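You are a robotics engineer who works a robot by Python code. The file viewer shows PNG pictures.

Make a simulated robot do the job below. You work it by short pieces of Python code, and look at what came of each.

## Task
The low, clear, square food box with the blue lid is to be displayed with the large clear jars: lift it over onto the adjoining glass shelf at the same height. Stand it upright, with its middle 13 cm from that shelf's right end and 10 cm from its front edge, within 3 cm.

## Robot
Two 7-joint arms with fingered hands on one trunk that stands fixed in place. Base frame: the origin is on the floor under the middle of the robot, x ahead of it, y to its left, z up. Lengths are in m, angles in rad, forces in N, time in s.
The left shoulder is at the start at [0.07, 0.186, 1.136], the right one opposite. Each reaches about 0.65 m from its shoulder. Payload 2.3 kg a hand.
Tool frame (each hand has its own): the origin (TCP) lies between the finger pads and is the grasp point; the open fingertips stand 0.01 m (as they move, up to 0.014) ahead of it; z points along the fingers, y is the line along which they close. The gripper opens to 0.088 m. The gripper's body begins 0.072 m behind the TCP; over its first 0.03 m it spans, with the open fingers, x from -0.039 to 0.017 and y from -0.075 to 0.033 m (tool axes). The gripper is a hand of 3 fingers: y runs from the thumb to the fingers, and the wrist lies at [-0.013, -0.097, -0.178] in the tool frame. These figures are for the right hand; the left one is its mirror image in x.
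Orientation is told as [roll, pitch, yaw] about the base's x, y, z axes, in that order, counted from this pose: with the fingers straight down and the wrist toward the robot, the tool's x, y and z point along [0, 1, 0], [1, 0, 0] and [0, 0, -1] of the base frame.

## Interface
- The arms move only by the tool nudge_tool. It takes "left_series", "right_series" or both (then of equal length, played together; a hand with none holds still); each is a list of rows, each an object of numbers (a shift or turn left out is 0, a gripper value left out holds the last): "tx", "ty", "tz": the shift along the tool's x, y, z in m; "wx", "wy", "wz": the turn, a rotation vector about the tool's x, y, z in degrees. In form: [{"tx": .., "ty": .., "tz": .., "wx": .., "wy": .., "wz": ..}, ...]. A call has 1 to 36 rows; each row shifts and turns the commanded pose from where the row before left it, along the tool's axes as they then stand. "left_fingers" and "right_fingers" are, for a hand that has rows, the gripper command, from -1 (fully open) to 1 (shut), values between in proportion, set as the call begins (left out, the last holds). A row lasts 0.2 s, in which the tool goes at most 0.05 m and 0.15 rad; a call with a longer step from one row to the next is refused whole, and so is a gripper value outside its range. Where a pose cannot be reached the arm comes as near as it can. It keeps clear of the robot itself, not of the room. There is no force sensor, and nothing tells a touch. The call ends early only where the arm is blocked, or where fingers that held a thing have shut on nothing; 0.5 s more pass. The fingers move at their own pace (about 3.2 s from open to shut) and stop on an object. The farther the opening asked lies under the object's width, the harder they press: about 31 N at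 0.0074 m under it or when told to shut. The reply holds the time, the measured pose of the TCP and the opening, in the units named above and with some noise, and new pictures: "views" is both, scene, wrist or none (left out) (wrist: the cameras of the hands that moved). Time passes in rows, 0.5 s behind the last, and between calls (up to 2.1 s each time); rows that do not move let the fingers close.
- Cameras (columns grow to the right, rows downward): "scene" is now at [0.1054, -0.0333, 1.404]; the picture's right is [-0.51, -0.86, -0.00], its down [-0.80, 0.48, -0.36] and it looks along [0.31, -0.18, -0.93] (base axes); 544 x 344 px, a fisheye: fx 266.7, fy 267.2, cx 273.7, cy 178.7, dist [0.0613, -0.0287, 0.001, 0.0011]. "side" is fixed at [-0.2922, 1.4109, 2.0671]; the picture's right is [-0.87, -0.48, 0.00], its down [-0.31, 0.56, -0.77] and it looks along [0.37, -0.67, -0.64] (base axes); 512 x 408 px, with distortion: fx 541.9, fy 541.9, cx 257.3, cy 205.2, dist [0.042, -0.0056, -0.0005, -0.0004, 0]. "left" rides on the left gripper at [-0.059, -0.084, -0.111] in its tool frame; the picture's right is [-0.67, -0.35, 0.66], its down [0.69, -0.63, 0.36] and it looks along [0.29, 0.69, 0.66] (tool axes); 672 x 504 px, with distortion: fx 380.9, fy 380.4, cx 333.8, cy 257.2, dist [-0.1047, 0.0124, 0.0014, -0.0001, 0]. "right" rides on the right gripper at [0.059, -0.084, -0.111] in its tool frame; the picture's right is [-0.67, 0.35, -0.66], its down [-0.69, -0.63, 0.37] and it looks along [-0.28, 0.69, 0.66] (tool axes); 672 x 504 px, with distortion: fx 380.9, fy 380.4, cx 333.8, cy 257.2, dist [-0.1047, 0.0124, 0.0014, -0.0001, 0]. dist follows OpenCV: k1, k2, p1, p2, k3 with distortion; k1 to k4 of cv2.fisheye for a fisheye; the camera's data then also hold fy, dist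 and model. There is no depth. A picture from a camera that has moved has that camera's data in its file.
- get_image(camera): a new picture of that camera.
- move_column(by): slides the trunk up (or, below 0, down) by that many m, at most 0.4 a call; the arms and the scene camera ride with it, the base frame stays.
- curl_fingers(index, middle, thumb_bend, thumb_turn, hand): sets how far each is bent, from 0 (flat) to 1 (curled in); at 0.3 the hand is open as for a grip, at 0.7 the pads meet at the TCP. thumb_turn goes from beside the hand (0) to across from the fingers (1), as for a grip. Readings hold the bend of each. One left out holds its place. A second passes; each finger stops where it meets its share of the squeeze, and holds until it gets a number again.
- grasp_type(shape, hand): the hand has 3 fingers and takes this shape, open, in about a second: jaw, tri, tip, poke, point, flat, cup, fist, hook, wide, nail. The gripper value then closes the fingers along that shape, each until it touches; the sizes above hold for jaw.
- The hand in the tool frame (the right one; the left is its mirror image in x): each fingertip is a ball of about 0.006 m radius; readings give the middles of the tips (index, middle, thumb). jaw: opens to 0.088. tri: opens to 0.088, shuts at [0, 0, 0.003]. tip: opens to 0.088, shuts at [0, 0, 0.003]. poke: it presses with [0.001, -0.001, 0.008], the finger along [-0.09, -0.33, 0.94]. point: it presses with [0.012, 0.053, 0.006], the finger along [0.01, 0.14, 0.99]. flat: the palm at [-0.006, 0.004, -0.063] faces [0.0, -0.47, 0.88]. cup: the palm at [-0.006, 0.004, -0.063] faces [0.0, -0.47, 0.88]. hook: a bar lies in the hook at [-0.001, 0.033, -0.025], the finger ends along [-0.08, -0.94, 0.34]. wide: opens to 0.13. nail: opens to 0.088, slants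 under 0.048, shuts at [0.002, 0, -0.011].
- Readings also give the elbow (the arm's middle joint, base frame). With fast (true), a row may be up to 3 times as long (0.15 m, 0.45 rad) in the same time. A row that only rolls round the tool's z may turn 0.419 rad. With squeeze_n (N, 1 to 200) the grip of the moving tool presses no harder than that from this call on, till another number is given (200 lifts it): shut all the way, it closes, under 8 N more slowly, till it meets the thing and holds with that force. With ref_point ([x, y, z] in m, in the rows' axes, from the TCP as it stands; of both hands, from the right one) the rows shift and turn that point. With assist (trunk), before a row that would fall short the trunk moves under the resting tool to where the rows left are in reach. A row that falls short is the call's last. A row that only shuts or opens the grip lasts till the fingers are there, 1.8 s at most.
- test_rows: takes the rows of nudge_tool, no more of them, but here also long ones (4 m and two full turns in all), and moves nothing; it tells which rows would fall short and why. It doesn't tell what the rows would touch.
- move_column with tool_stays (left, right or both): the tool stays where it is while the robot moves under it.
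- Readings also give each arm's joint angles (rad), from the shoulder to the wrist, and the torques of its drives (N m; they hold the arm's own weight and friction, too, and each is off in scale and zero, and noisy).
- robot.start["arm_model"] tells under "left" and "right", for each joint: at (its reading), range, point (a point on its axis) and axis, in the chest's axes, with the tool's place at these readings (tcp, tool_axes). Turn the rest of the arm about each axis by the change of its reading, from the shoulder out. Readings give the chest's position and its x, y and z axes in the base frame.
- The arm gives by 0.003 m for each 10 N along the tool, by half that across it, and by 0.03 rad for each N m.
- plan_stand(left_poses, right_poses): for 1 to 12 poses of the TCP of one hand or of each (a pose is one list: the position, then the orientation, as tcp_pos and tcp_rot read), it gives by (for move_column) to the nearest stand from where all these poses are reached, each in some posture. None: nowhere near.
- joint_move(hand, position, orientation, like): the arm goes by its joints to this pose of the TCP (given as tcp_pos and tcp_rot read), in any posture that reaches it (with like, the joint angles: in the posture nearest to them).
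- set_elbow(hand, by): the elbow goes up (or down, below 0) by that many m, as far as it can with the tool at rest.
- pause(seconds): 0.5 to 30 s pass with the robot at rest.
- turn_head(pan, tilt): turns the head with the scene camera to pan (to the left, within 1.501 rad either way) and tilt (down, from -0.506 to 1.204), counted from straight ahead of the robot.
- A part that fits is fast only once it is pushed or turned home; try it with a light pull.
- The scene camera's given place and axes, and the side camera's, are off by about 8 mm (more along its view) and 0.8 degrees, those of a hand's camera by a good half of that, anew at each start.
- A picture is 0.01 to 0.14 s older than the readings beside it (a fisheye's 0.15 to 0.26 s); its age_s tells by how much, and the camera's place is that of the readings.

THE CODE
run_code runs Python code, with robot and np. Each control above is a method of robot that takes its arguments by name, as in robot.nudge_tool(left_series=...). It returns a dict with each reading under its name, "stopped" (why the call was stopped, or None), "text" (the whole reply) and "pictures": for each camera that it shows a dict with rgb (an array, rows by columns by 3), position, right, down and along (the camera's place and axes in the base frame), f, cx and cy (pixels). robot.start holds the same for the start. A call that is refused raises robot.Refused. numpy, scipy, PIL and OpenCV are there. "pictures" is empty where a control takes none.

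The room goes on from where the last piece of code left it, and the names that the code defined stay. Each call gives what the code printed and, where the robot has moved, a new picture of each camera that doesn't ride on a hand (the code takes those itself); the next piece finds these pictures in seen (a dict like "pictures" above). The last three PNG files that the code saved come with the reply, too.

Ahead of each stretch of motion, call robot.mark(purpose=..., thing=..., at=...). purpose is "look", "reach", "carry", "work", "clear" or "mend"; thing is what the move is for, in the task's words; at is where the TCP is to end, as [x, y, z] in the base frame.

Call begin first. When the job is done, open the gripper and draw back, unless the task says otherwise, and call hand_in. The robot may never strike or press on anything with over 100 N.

Request:
begin()

```text
The code runs in /workdir/runs/start0.
time: 0.0
left_tcp_pos: [0.2783, 0.0066, 1.168]
left_tcp_rot: [0.0, 0.001, -0.001]
left_opening: 0.0877
left_shape: jaw
left_bend: [0.3, 0.3, 0.3, 0.97]
left_fingertips: [[-0.0049, 0.0488, 0.0013], [0.0086, 0.0505, 0.0032], [-0.0003, -0.0505, 0.0009]]
left_joint angles: [2.642, 0.307, 1.597, 1.934, 2.004, 1.569, -1.51]
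left_joint torques: [2.04, 0.75, 1.35, -1.42, -0.25, 0.0, 0.03]
left_elbow: [0.1768, 0.2339, 1.3337]
right_tcp_pos: [0.3613, -0.2394, 1.1792]
right_tcp_rot: [0.002, 0.0, -0.001]
right_opening: 0.0877
right_shape: jaw
right_bend: [0.3, 0.3, 0.3, 0.97]
right_fingertips: [[0.0055, 0.049, 0.002], [-0.0085, 0.0505, 0.0034], [-0.0006, -0.0504, 0.0008]]
right_joint angles: [2.967, 0.997, 0.866, 1.861, -1.216, -1.426, 0.7]
right_joint torques: [3.29, -3.03, 2.26, -1.43, -0.23, 0.35, 0.01]
right_elbow: [0.11, -0.3699, 1.2715]
trunk travel left (down, up): [-0.694, 0.146]
chest position: [0.0029, -0.0026, 1.1366]
chest axes: [[1.0, 0.0002, -0.0029], [-0.0002, 1.0, 0.0019], [0.0029, -0.0019, 1.0]]
head pan, tilt: [-0.539, 1.201]
at 0 s; pictures: scene, side
```

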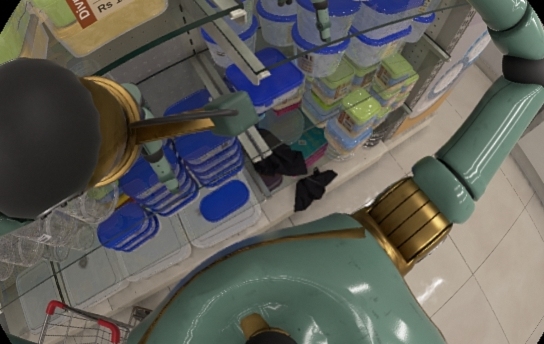

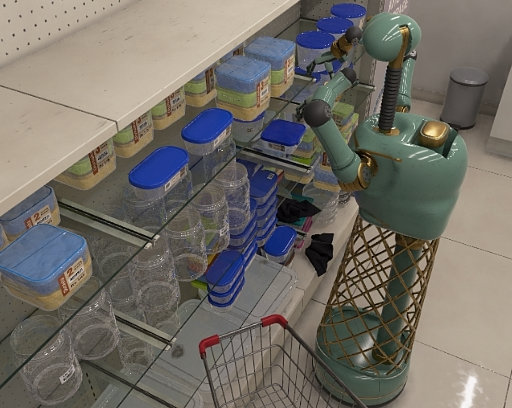

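```python
from PIL import Image
import cv2
print(robot.start.keys())
print(robot.start['arm_model'])
def save(p,name,s=2):
    im=Image.fromarray(p['rgb']); im=im.resize((im.width*s,im.height*s),Image.LANCZOS); im.save(name)
P={}
for c in ['scene','side','left','right']:
    r=robot.get_image(camera=c); P[c]=r['pictures'][c]
    print(c,{k:v for k,v in P[c].items() if k!='rgb'})
save(P['scene'],'scene.png',3);save(P['side'],'side.png',3)
```

```text
dict_keys(['stopped', 'text', 'time', 'left_tcp_pos', 'left_tcp_rot', 'left_opening', 'left_shape', 'left_bend', 'left_fingertips', 'left_joint angles', 'left_joint torques', 'left_elbow', 'right_tcp_pos', 'right_tcp_rot', 'right_opening', 'right_shape', 'right_bend', 'right_fingertips', 'right_joint angles', 'right_joint torques', 'right_elbow', 'trunk travel left (down, up)', 'chest position', 'chest axes', 'head pan, tilt', 'pictures', 'arm_model'])
{'left': {'at': [2.64295, 0.307, 1.5968, 1.93382, 2.00346, 1.56888, -1.50884], 'range': [[-1.15192, 2.96706], [-0.40143, 2.56563], [-2.56563, 2.56563], [0.03491, 2.51327], [-2.86234, 2.86234], [-2.00713, 2.00713], [-3.00197, 3.00197]], 'point': [[0.0667, 0.1343, -0.0003], [0.0667, 0.1881, -0.0004], [0.0978, 0.2089, 0.0571], [0.1732, 0.2356, 0.1977], [0.1807, 0.1669, 0.2156], [0.1738, 0.0236, 0.2104], [0.2071, 0.0234, 0.1667]], 'axis': [[0.0, -1.0, 0.0019], [-0.8796, 0.0009, 0.4757], [-0.4535, -0.3037, -0.8379], [0.8831, -0.0257, -0.4686], [0.0481, 0.9982, 0.036], [0.7941, -0.0601, 0.6049], [-0.6058, 0.0024, 0.7956]], 'slides': [False, False, False, False, False, False, False], 'tcp': [0.2715, 0.0104, 0.0332], 'tool_axes': [[0.0, 1.0, -0.003], [1.0, 0.0, 0.005], [0.005, -0.003, -1.0]]}, 'right': {'at': [2.96776, 0.99606, 0.86516, 1.86087, -1.21719, -1.42663, 0.6997], 'range': [[-1.15192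, 2.96706], [-0.40143, 2.56563], [-2.56563, 2.56563], [0.03491, 2.51327], [-2.86234, 2.86234], [-2.00713, 2.00713], [-3.00197, 3.00197]], 'point': [[0.0666, -0.1301, 0.0002], [0.0666, -0.1838, 0.0003], [0.073, -0.2413, 0.0371], [0.105, -0.3661, 0.1351], [0.1586, -0.3388, 0.1736], [0.2577, -0.2473, 0.2229], [0.291, -0.2474, 0.1791]], 'axis': [[0.0, -1.0, 0.0019], [0.9854, -0.0003, -0.17], [0.0924, -0.8383, 0.5373], [-0.6576, 0.3538, 0.6652], [0.69, 0.6372, 0.3433], [0.5114, -0.7648, 0.3918], [0.606, -0.0023, -0.7954]], 'slides': [False, False, False, False, False, False, False], 'tcp': [0.3555, -0.235, 0.0456], 'tool_axes': [[0.0011, 1.0, -0.002], [1.0, -0.0011, 0.0053], [0.0053, -0.002, -1.0]]}}
scene {'position': array([ 0.1054, -0.0333,  1.404 ]), 'right': array([-5.133e-01, -8.582e-01, -1.000e-04]), 'down': array([-0.8009,  0.4791, -0.3591]), 'along': array([ 0.3082, -0.1843, -0.9333]), 'f': 266.7, 'cx': 273.7, 'cy': 178.7, 'fy': 267.2, 'dist': array([ 0.0613, -0.0287,  0.001 ,  0.0011]), 'model': 'fisheye', 'age_s': 0.186}
side {'position': array([-0.2922,  1.4109,  2.0671]), 'right': array([-0.8748, -0.4845,  0.    ]), 'down': array([-0.3086,  0.5571, -0.7709]), 'along': array([ 0.3735, -0.6744, -0.6369]), 'f': 541.9, 'cx': 257.3, 'cy': 205.2, 'fy': 541.9, 'dist': array([ 0.042 , -0.0056, -0.0005, -0.0004,  0.    ]), 'model': 'radial', 'age_s': 0.079}
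left {'position': array([ 0.1927, -0.0536,  1.2795]), 'right': array([-0.3487, -0.6708, -0.6545]), 'down': array([-0.6295,  0.685 , -0.3667]), 'along': array([ 0.6943,  0.2842, -0.6612]), 'f': 380.9, 'cx': 333.8, 'cy': 257.2, 'fy': 380.4, 'dist': array([-1.047e-01,  1.240e-02,  1.400e-03, -1.000e-04,  0.000e+00]), 'model': 'radial', 'age_s': 0.04}
right {'position': array([ 0.2784, -0.1797,  1.2888]), 'right': array([ 0.349 , -0.6702,  0.655 ]), 'down': array([-0.6296, -0.6854, -0.3659]), 'along': array([ 0.6942, -0.2847, -0.6612]), 'f': 380.9, 'cx': 333.8, 'cy': 257.2, 'fy': 380.4, 'dist': array([-1.047e-01,  1.240e-02,  1.400e-03, -1.000e-04,  0.000e+00]), 'model': 'radial', 'age_s': 0.046}
at 0 s; pictures: scene.png, side.png
```

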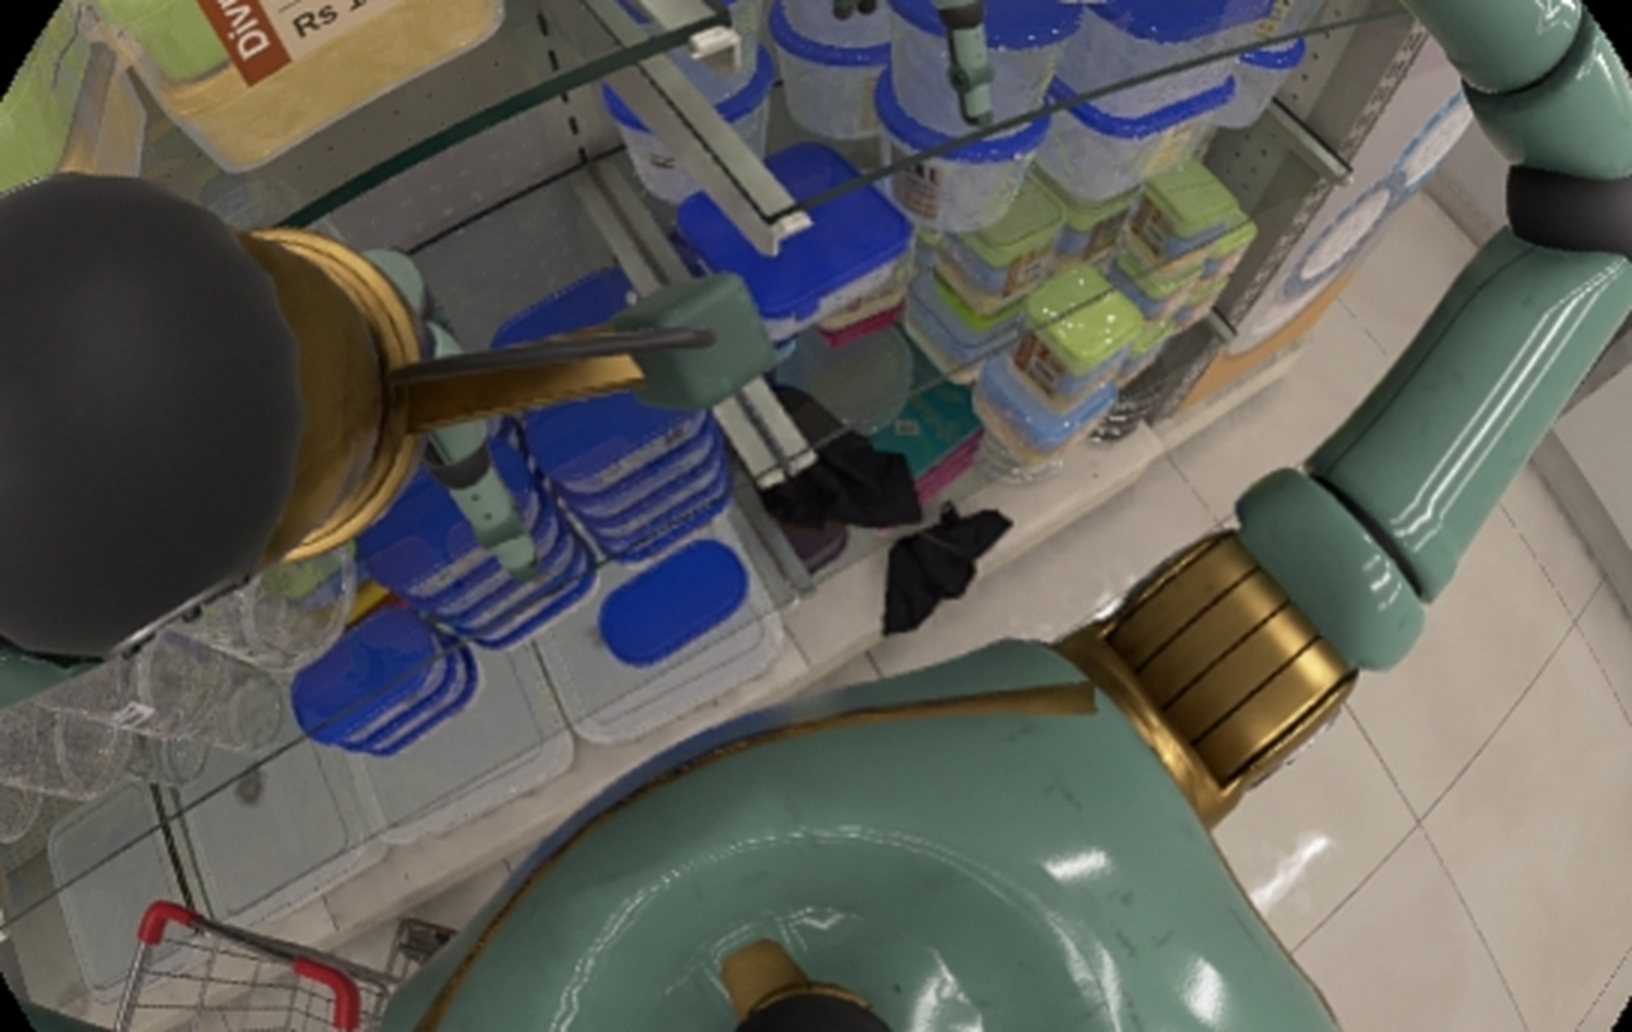

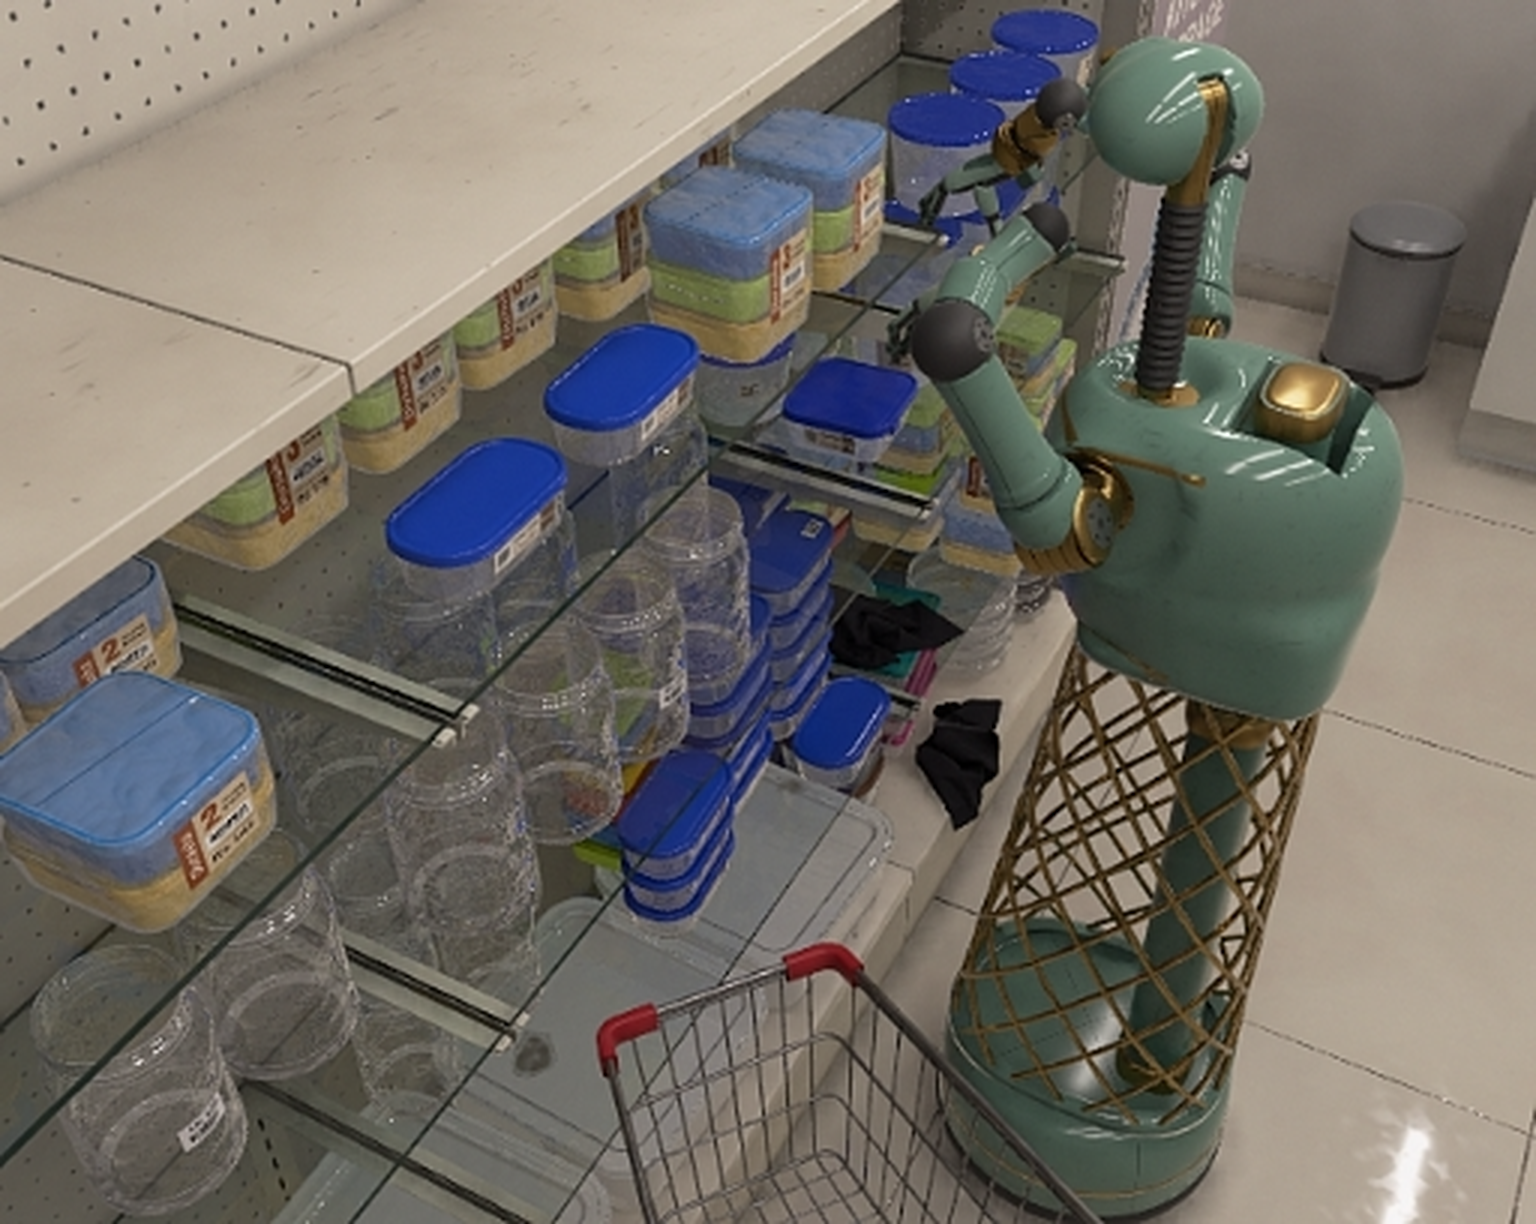

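```python
save(P['left'],'left.png',2);save(P['right'],'right.png',2)
```

```text
at 0 s; pictures: left.png, right.png
```

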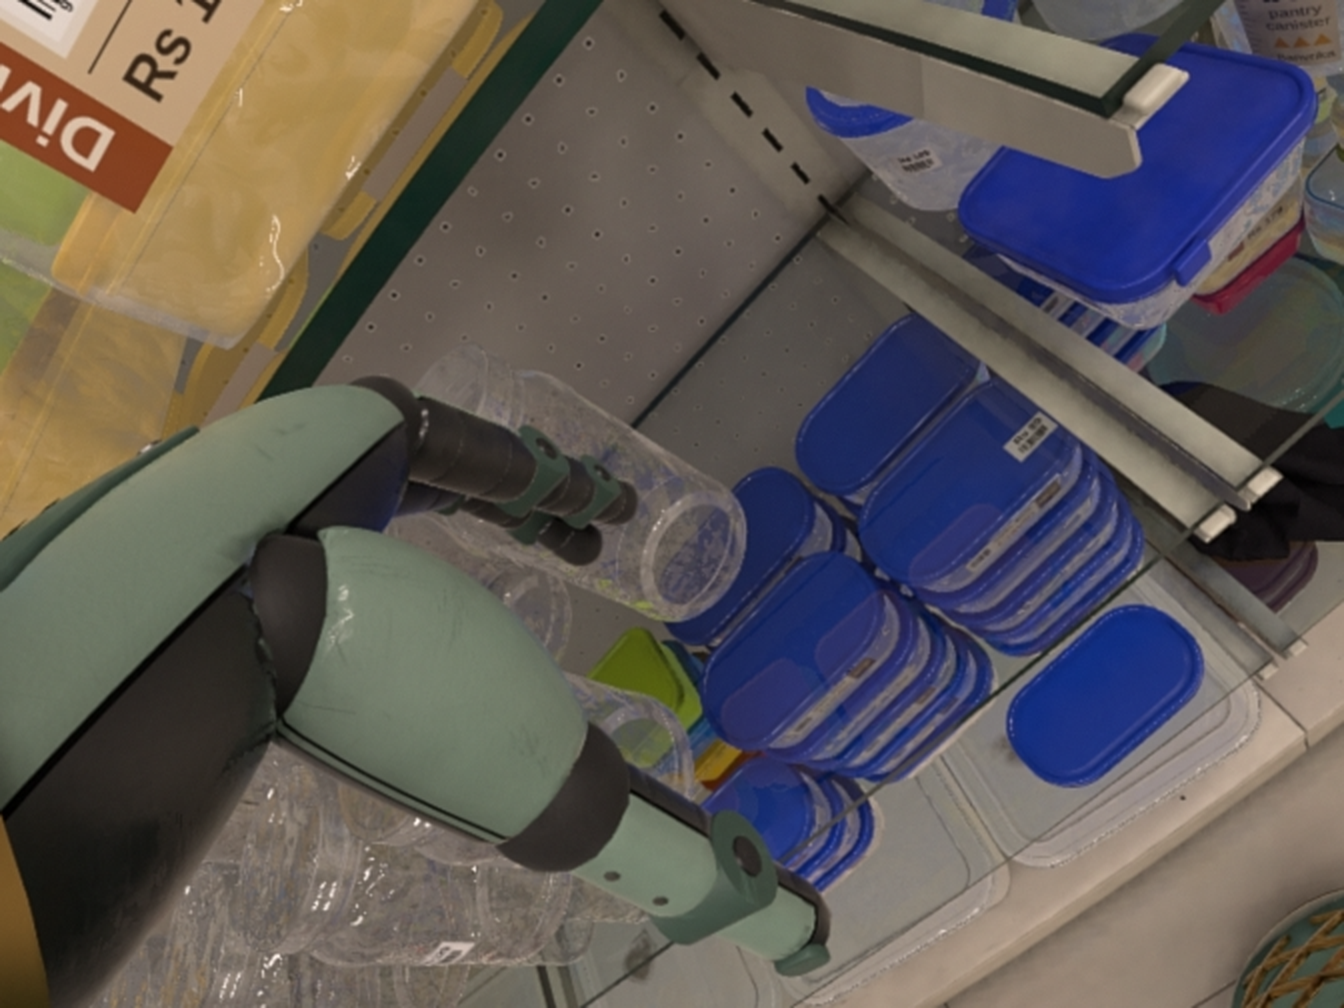

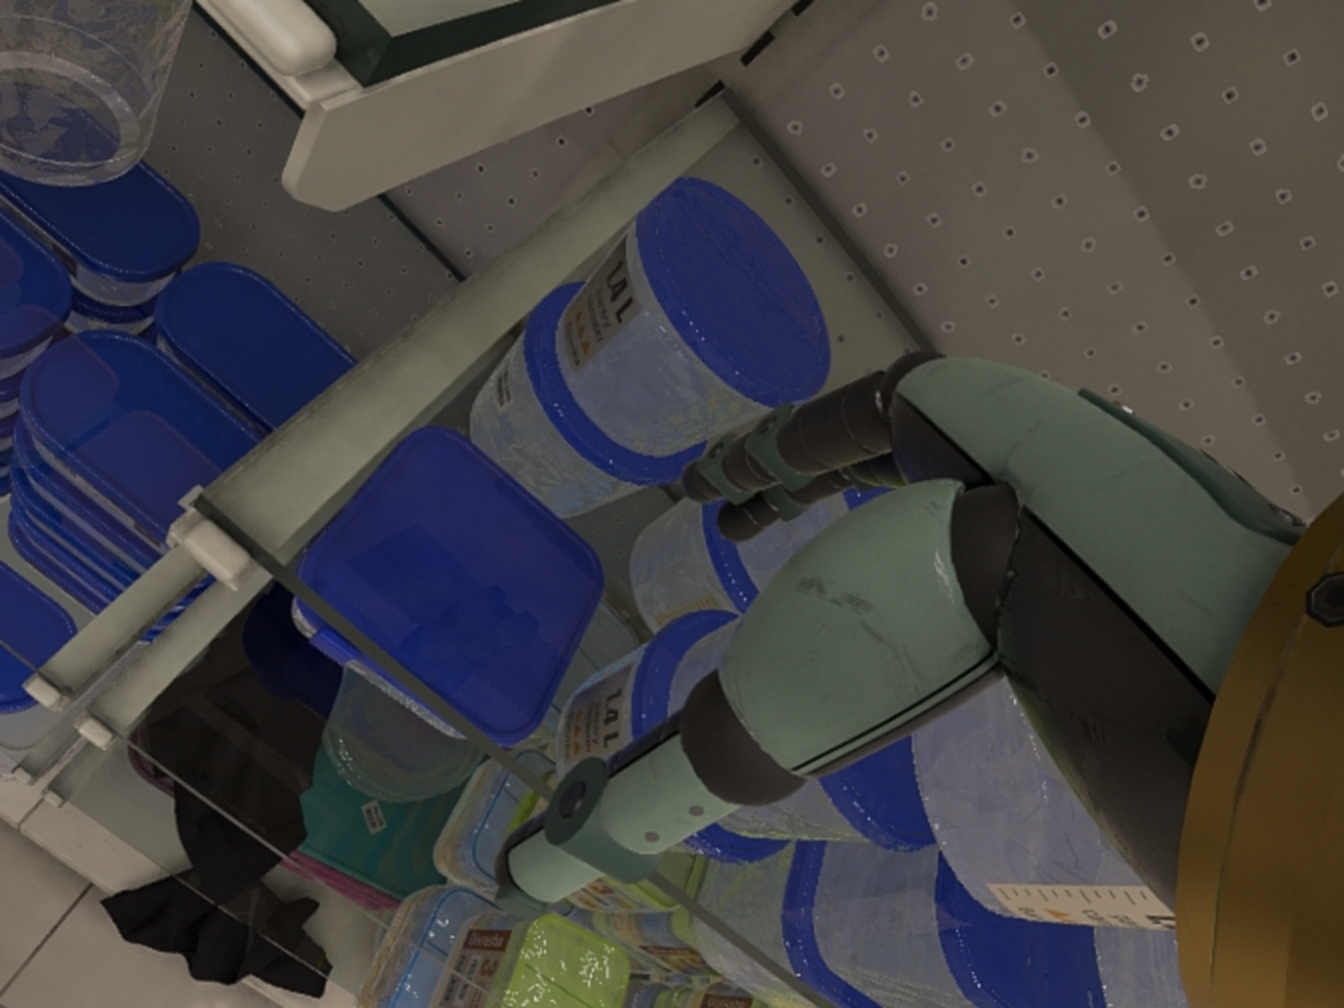

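```python
def Kof(p): return np.array([[p['f'],0,p['cx']],[0,p.get('fy',p['f']),p['cy']],[0,0,1.]])
def Rof(p): return np.array([p['right'],p['down'],p['along']],float)
def ray(p,uv):
    a=np.array(uv,float).reshape(1,1,2)
    if p['model']=='fisheye': n=cv2.fisheye.undistortPoints(a,Kof(p),np.array(p['dist'],float))
    else: n=cv2.undistortPointsIter(a,Kof(p),np.array(p['dist'],float),None,None,(3,100,1e-9))
    d=Rof(p).T@np.array([*n.ravel(),1]); return np.array(p['position'],float),d/np.linalg.norm(d)
def proj(p,X):
    X=np.atleast_2d(np.array(X,float)); c=(X-p['position'])@Rof(p).T
    if p['model']=='fisheye': u,_=cv2.fisheye.projectPoints(c.reshape(-1,1,3),np.zeros(3),np.zeros(3),Kof(p),np.array(p['dist'],float))
    else: u,_=cv2.projectPoints(c,np.zeros(3),np.zeros(3),Kof(p),np.array(p['dist'],float))
    return u.reshape(-1,2)
def tri(obs):
    A=np.zeros((3,3));b=np.zeros(3);rs=[ray(p,uv) for p,uv in obs]
    for o,d in rs:
        M=np.eye(3)-np.outer(d,d);A+=M;b+=M@o
    X=np.linalg.solve(A,b)
    return X.round(4),[round(float(np.linalg.norm(np.cross(X-o,d))),4) for o,d in rs]
def onz(p,uv,z):
    o,d=ray(p,uv); return (o+d*(z-o[2])/d[2]).round(4)
def U(x,y,s): return ((x+.5)/s-.5,(y+.5)/s-.5)
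L,R,S,D=P['left'],P['right'],P['scene'],P['side']
print('clip left bay',tri([(L,U(1216,522,2)),(R,U(44,690,2)),(S,U(770,478,3)),(D,U(925,515,3))]))
print('clip right bay',tri([(L,U(1262,482,2)),(R,U(95,731,2)),(S,U(802,462,3)),(D,U(938,500,3))]))
print('clip upper right bay',tri([(L,U(1156,88,2)),(R,U(216,551,2)),(S,U(790,224,3))]))
print('clip upper left bay',tri([(R,U(285,30,2)),(S,U(712,42,3)),(D,U(940,238,3))]))
def crop(p,x0,y0,x1,y1,s,name,grid=20):
    im=Image.fromarray(p['rgb'][y0:y1,x0:x1]).resize(((x1-x0)*s,(y1-y0)*s),Image.BICUBIC)
    a=np.array(im)
    if grid:
      for x in range((x0//grid+1)*grid,x1,grid):
        X=int((x-x0+.5)*s);cv2.line(a,(X,0),(X,12),(255,255,0),1);cv2.putText(a,str(x),(X-12,26),0,.45,(255,255,0),1)
      for y in range((y0//grid+1)*grid,y1,grid):
        Y=int((y-y0+.5)*s);cv2.line(a,(0,Y),(12,Y),(255,255,0),1);cv2.putText(a,str(y),(14,Y+4),0,.45,(255,255,0),1)
    Image.fromarray(a).save(name)
crop(D,220,90,340,190,10,'a.png',10)
crop(L,460,0,672,200,6,'b.png')
crop(S,200,30,330,180,8,'c.png',10)
```

```text
clip left bay (array([ 0.3469, -0.1336,  0.8602]), [0.0018, 0.0044, 0.0022, 0.0025])
clip right bay (array([ 0.344 , -0.1616,  0.8664]), [0.0014, 0.0061, 0.0043, 0.0042])
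clip upper right bay (array([ 0.3504, -0.1641,  1.1117]), [0.0029, 0.0012, 0.0028])
clip upper left bay (array([ 0.3512, -0.1359,  1.2312]), [0.0019, 0.0049, 0.0055])
at 0 s; pictures: a.png, b.png, c.png
```

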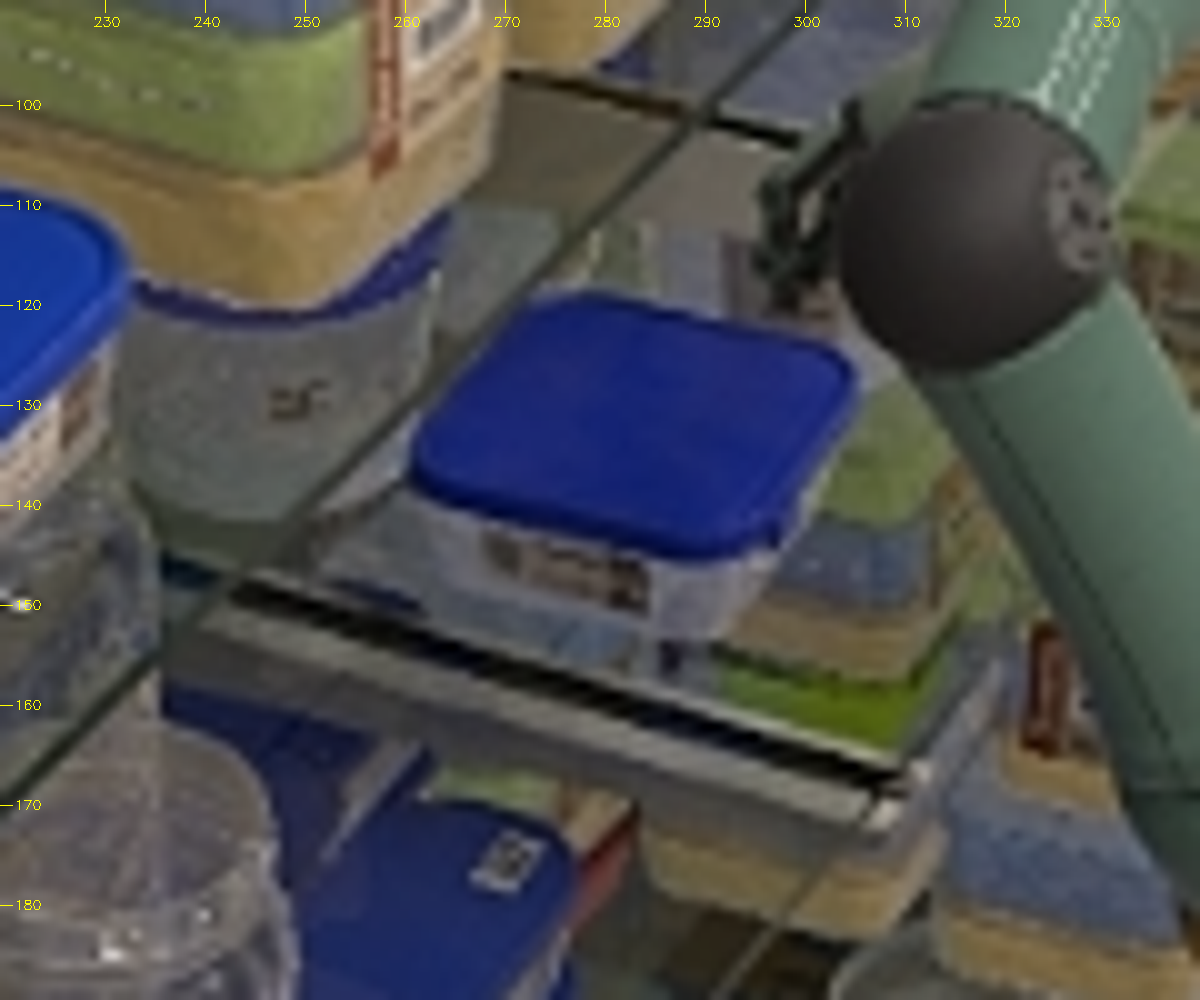

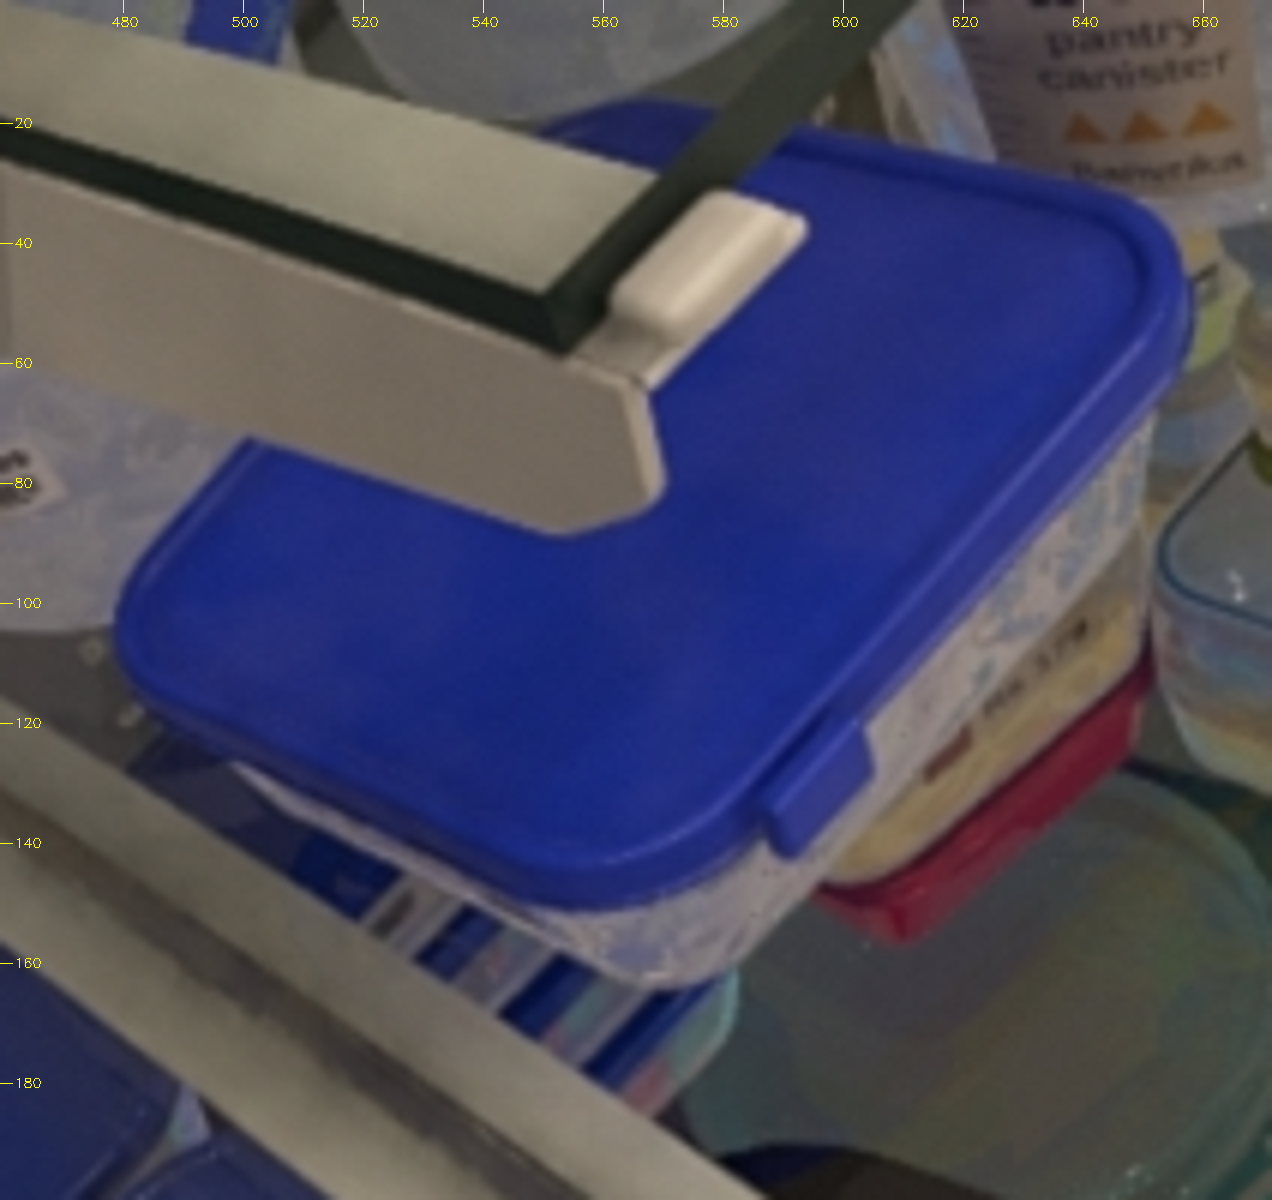

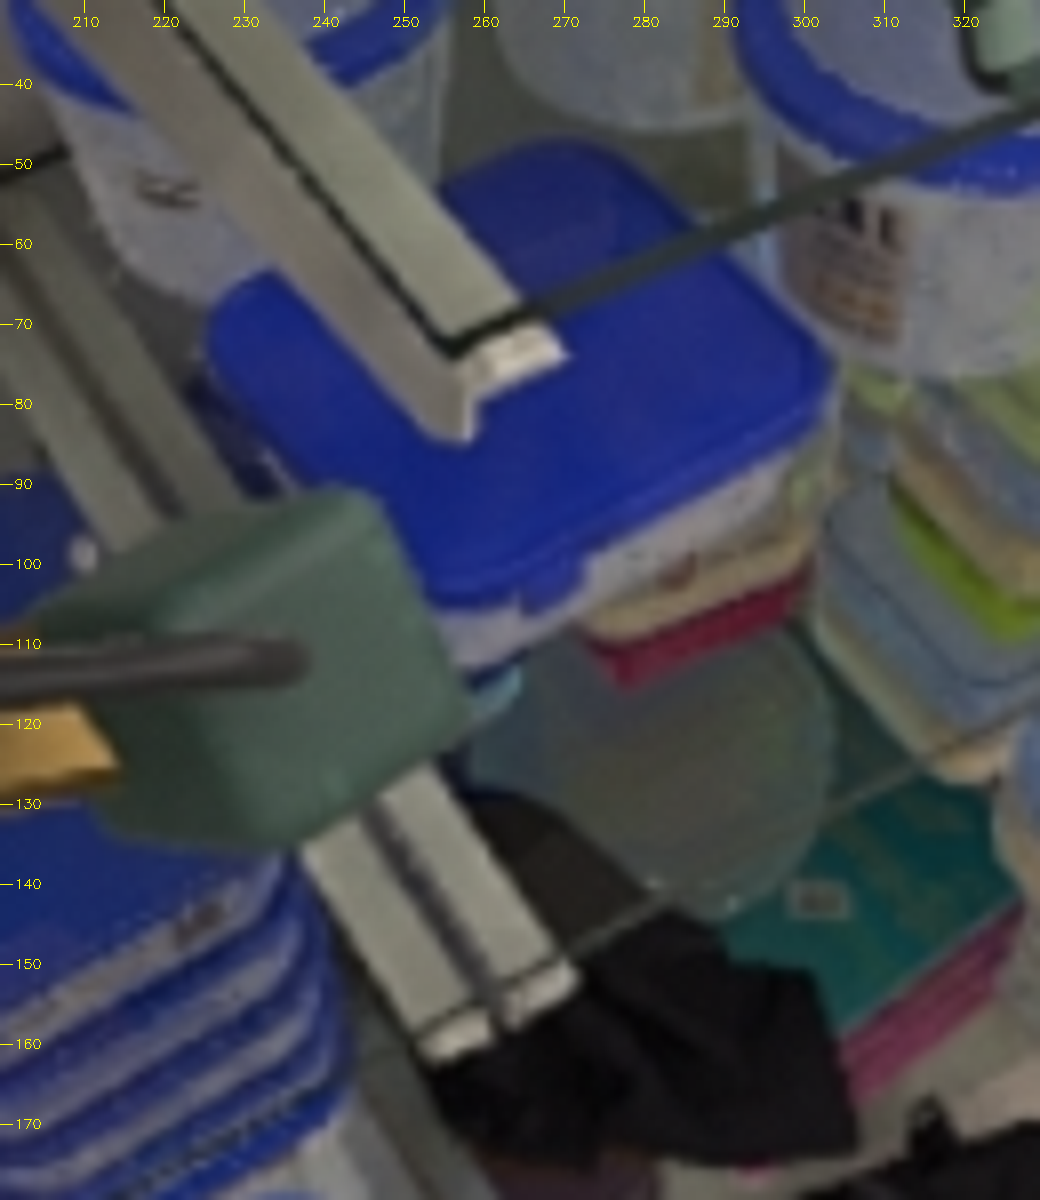

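```python
crop(R,0,190,320,420,5,'a.png',20)
crop(L,540,200,672,360,8,'b.png',10)
crop(R,80,0,420,130,5,'c.png',20)
```

```text
at 0 s; pictures: a.png, b.png, c.png
```

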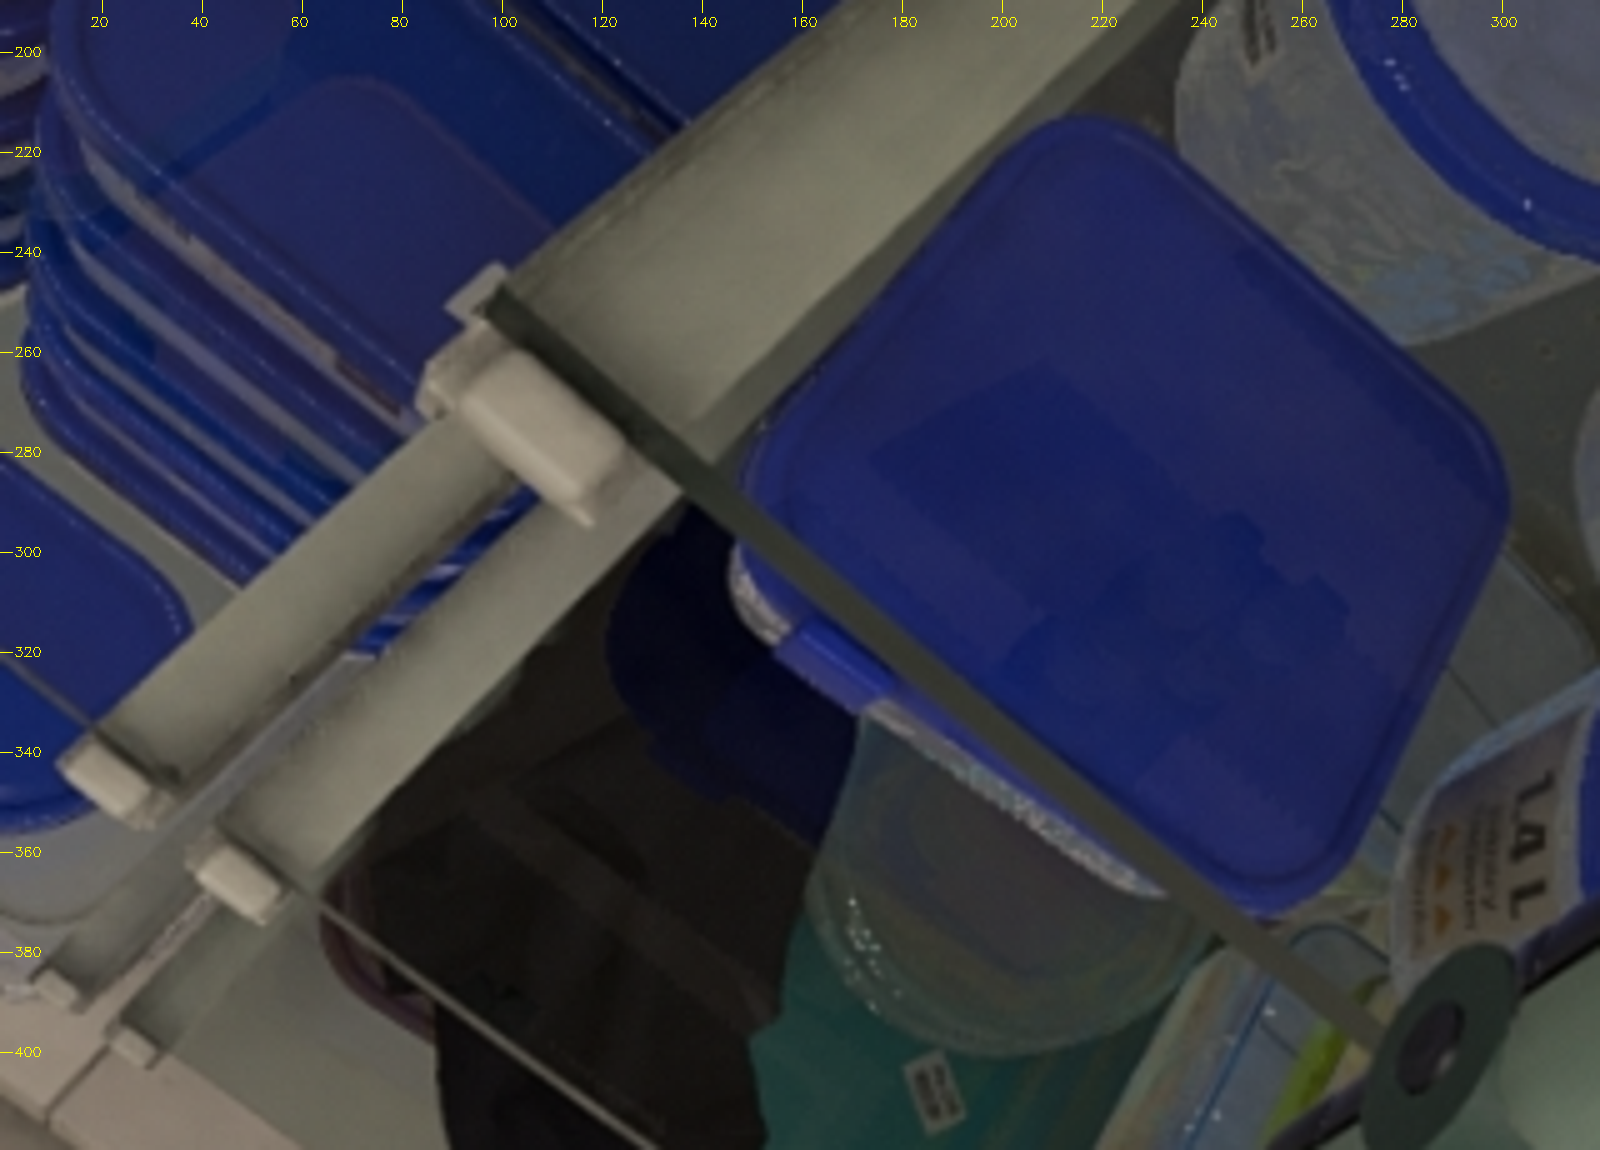

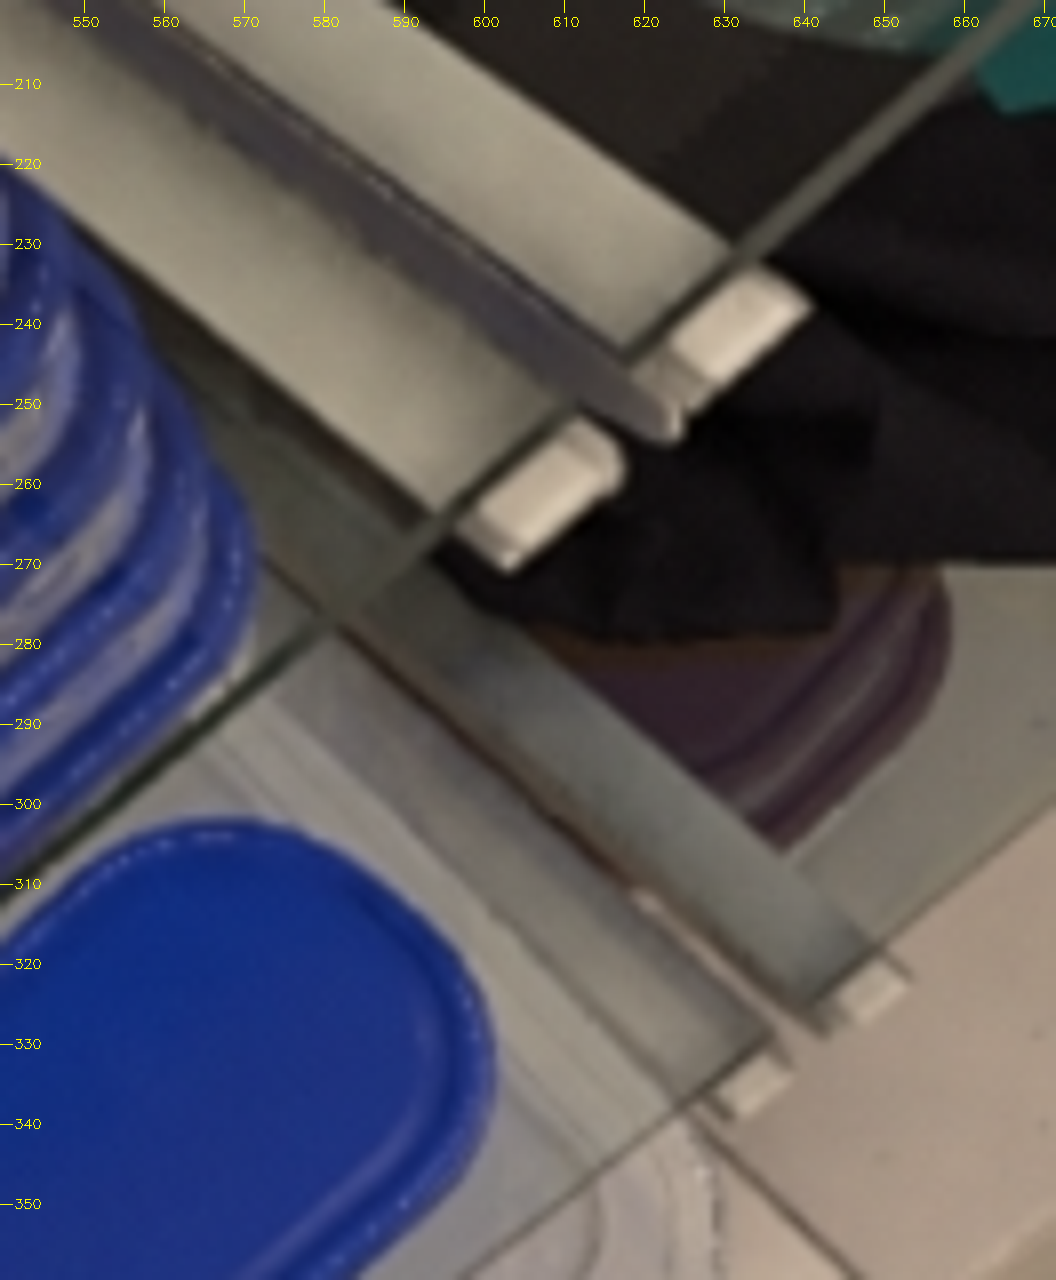

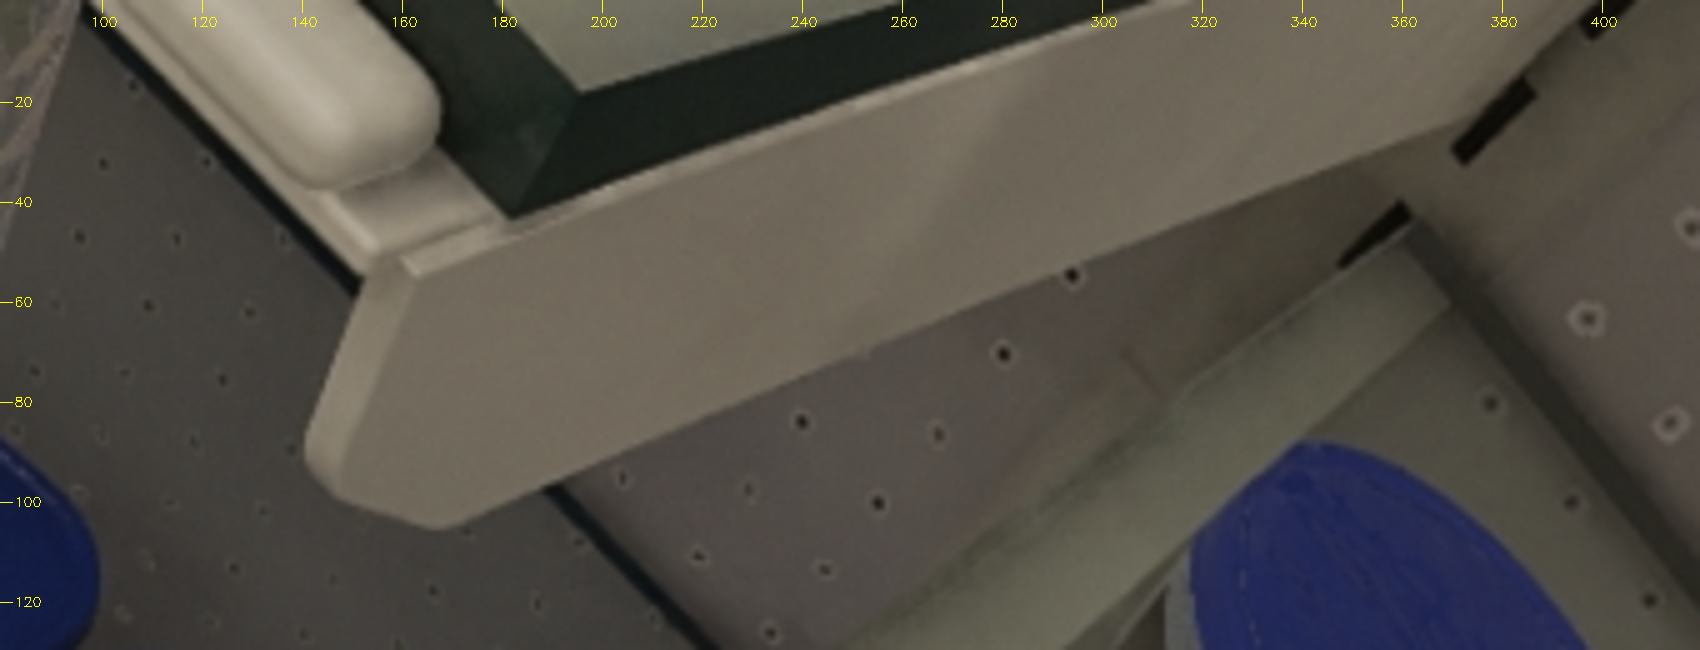

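```python
from scipy.optimize import least_squares
from scipy.spatial.transform import Rotation as Rot
cams={'L':L,'R':R,'S':S,'D':D}
pts={
'clipL':{'L':(607.5,261.5),'R':(21,345),'S':(256.5,159.5),'D':(307.5,171.5)},
'clipR':{'L':(631.5,240.5),'R':(47,366),'S':(267,154),'D':(311.5,167)},
'clipUR':{'L':(578,42.5),'R':(108,276),'S':(264,74)},
'clipUL':{'S':(237,13.5),'D':(313,79)},
'clipLL':{'L':(633.5,335),'R':(11,387)},
'clipLR':{'L':(648.5,323),'R':(26,398.5)},
'tab':{'L':(597,131),'R':(166,323),'S':(268,104),'D':(297,143)},
'teal':{'R':(186,408),'S':(301.7,142)},
'lab':{'L':(514,218),'D':(270.5,176)},
'canlab':{'L':(458,81),'R':(251,193),'S':(220,53.5),'D':(249,130)},
'brUL':{'R':(144,93),'S':U(724,80,3)},
'stain':{'L':U(640,960,2),'S':U(249,789,3),'D':U(533,1055,3)},
'cloth':{'R':U(102,903,2),'S':U(885,634,3),'D':U(957,828,3)},
'cloth2':{'R':U(323,996,2),'S':U(1012,523,3),'D':U(1001,700,3)},
}
def adj(p,x):
    q=dict(p);Rr=Rot.from_rotvec(x[3:6]).as_matrix();q['position']=p['position']+x[:3]
    for k in('right','down','along'):q[k]=Rr@p[k]
    return q
def BA(cams,pts,sig):
    cn=list(cams);pn=list(pts)
    X0=np.array([tri([(cams[c],uv) for c,uv in pts[n].items()])[0] for n in pn])
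    def res(v):
        cs={c:adj(cams[c],v[6*i:6*i+6]) for i,c in enumerate(cn)};X=v[6*len(cn):].reshape(-1,3);r=[]
        for j,n in enumerate(pn):
            for c,uv in pts[n].items(): r+=list((proj(cs[c],X[j])[0]-uv)/0.8)
        for i,c in enumerate(cn): r+=list(v[6*i:6*i+3]/(0.006*sig[c]))+list(v[6*i+3:6*i+6]/(0.009*sig[c]))
        return np.array(r)
    s=least_squares(res,np.r_[np.zeros(6*len(cn)),X0.ravel()],loss='soft_l1',x_scale=0.01)
    cs={c:adj(cams[c],s.x[6*i:6*i+6]) for i,c in enumerate(cn)};X=s.x[6*len(cn):].reshape(-1,3)
    for i,c in enumerate(cn):print(c,s.x[6*i:6*i+6].round(4))
    for j,n in enumerate(pn):print(n,X[j].round(4),{c:round(float(np.linalg.norm(proj(cs[c],X[j])[0]-uv)),1) for c,uv in pts[n].items()})
    return cs,dict(zip(pn,X))
C,XX=BA(cams,pts,{'L':.6,'R':.6,'S':1,'D':1})
def rsq(cx,cy,yaw,a,b,r,z,n=12):
    o=[]
    for k,(sx,sy) in enumerate([(1,1),(-1,1),(-1,-1),(1,-1)]):
        for t in np.linspace(k*np.pi/2,(k+1)*np.pi/2,n): o.append([sx*(a-r)+r*np.cos(t),sy*(b-r)+r*np.sin(t)])
    o=np.array(o)@np.array([[np.cos(yaw),np.sin(yaw)],[-np.sin(yaw),np.cos(yaw)]])+[cx,cy]
    return np.c_[o,np.full(len(o),z)]
def cp(x,y,x0,y0,s): return (x0+x/s-.5,y0+y/s-.5)
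sil={'R':[cp(x,y,0,190,5) for x,y in [(1085,113),(1150,135),(1300,255),(1450,390),(1511,500),(1470,620),(1400,780),(1340,875),(1270,912),(1000,155),(900,270),(800,380),(742,480),(1000,765)]],
'L':[cp(x,y,460,0,6) for x,y in [(650,98),(900,140),(1100,183),(1194,300),(1160,400),(1000,575),(600,912),(400,840),(200,742),(114,630),(200,490),(560,122)]],
'S':[cp(x,y,200,30,8) for x,y in [(560,140),(680,210),(800,330),(835,385),(700,490),(470,608),(280,460),(204,350),(250,280),(480,170)]],
'D':[cp(x,y,220,90,10) for x,y in [(590,292),(720,318),(830,345),(858,390),(810,485),(710,562),(560,528),(430,495),(411,460),(470,375),(530,310)]]}
def lidres(v,C,sil):
    cx,cy,yaw,a,b,r,z,h=v;o=[]
    X=np.r_[rsq(cx,cy,yaw,a-.001,b-.001,r-.001,z),rsq(cx,cy,yaw,a,b,r,z-h)]
    for c in sil:
        u=proj(C[c],X);
        from scipy.spatial import ConvexHull
        H=ConvexHull(u).equations
        for q in sil[c]: o.append(np.max(H[:,:2]@q+H[:,2]))
    return np.array(o)
s=least_squares(lidres,[.48,-.25,0,.06,.06,.02,.92,.008],args=(C,sil),x_scale=.01);print(s.x.round(4),np.abs(s.fun).max(),s.fun.std());lid=s.x
```

```text
L [ 0.003   0.0003 -0.0025  0.0013  0.0022  0.0004]
R [-0.0022 -0.0002  0.0018 -0.001   0.0012  0.0014]
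S [-0.0002 -0.0009  0.003   0.0014  0.     -0.0042]
D [-0.001   0.0004 -0.0015  0.0054 -0.006  -0.0024]
clipL [ 0.3498 -0.1333  0.8496] {'L': 0.4, 'R': 0.2, 'S': 0.6, 'D': 0.4}
clipR [ 0.3492 -0.1639  0.8508] {'L': 0.1, 'R': 0.2, 'S': 0.6, 'D': 0.4}
clipUR [ 0.3494 -0.1646  1.1127] {'L': 0.1, 'R': 0.0, 'S': 0.3}
clipUL [ 0.3533 -0.1361  1.228 ] {'S': 0.1, 'D': 0.4}
clipLL [ 0.35   -0.1331  0.499 ] {'L': 0.1, 'R': 0.1}
clipLR [ 0.3488 -0.1634  0.5055] {'L': 0.0, 'R': 0.0}
tab [ 0.4368 -0.2194  0.9042] {'L': 0.6, 'R': 0.2, 'S': 0.6, 'D': 0.6}
teal [ 0.5281 -0.4326  0.3774] {'R': 0.1, 'S': 0.1}
lab [ 0.4987 -0.1112  0.793 ] {'L': 0.1, 'D': 0.4}
canlab [ 0.6375 -0.1901  0.9201] {'L': 0.3, 'R': 0.2, 'S': 0.4, 'D': 0.3}
brUL [ 0.3579 -0.141   1.2044] {'R': 0.0, 'S': 0.0}
stain [0.4815 0.5873 0.5197] {'L': 0.1, 'S': 0.2, 'D': 0.1}
cloth [ 0.3221 -0.2798  0.1526] {'R': 0.2, 'S': 0.5, 'D': 0.3}
cloth2 [ 0.3666 -0.5648  0.1776] {'R': 0.1, 'S': 0.2, 'D': 0.1}
[ 0.5158 -0.2521  0.0654  0.0748  0.0799  0.0303  0.9057 -0.012 ] 1.0364883050525293 0.5542901119319019
at 0 s; pictures: none, as the robot has not moved
```

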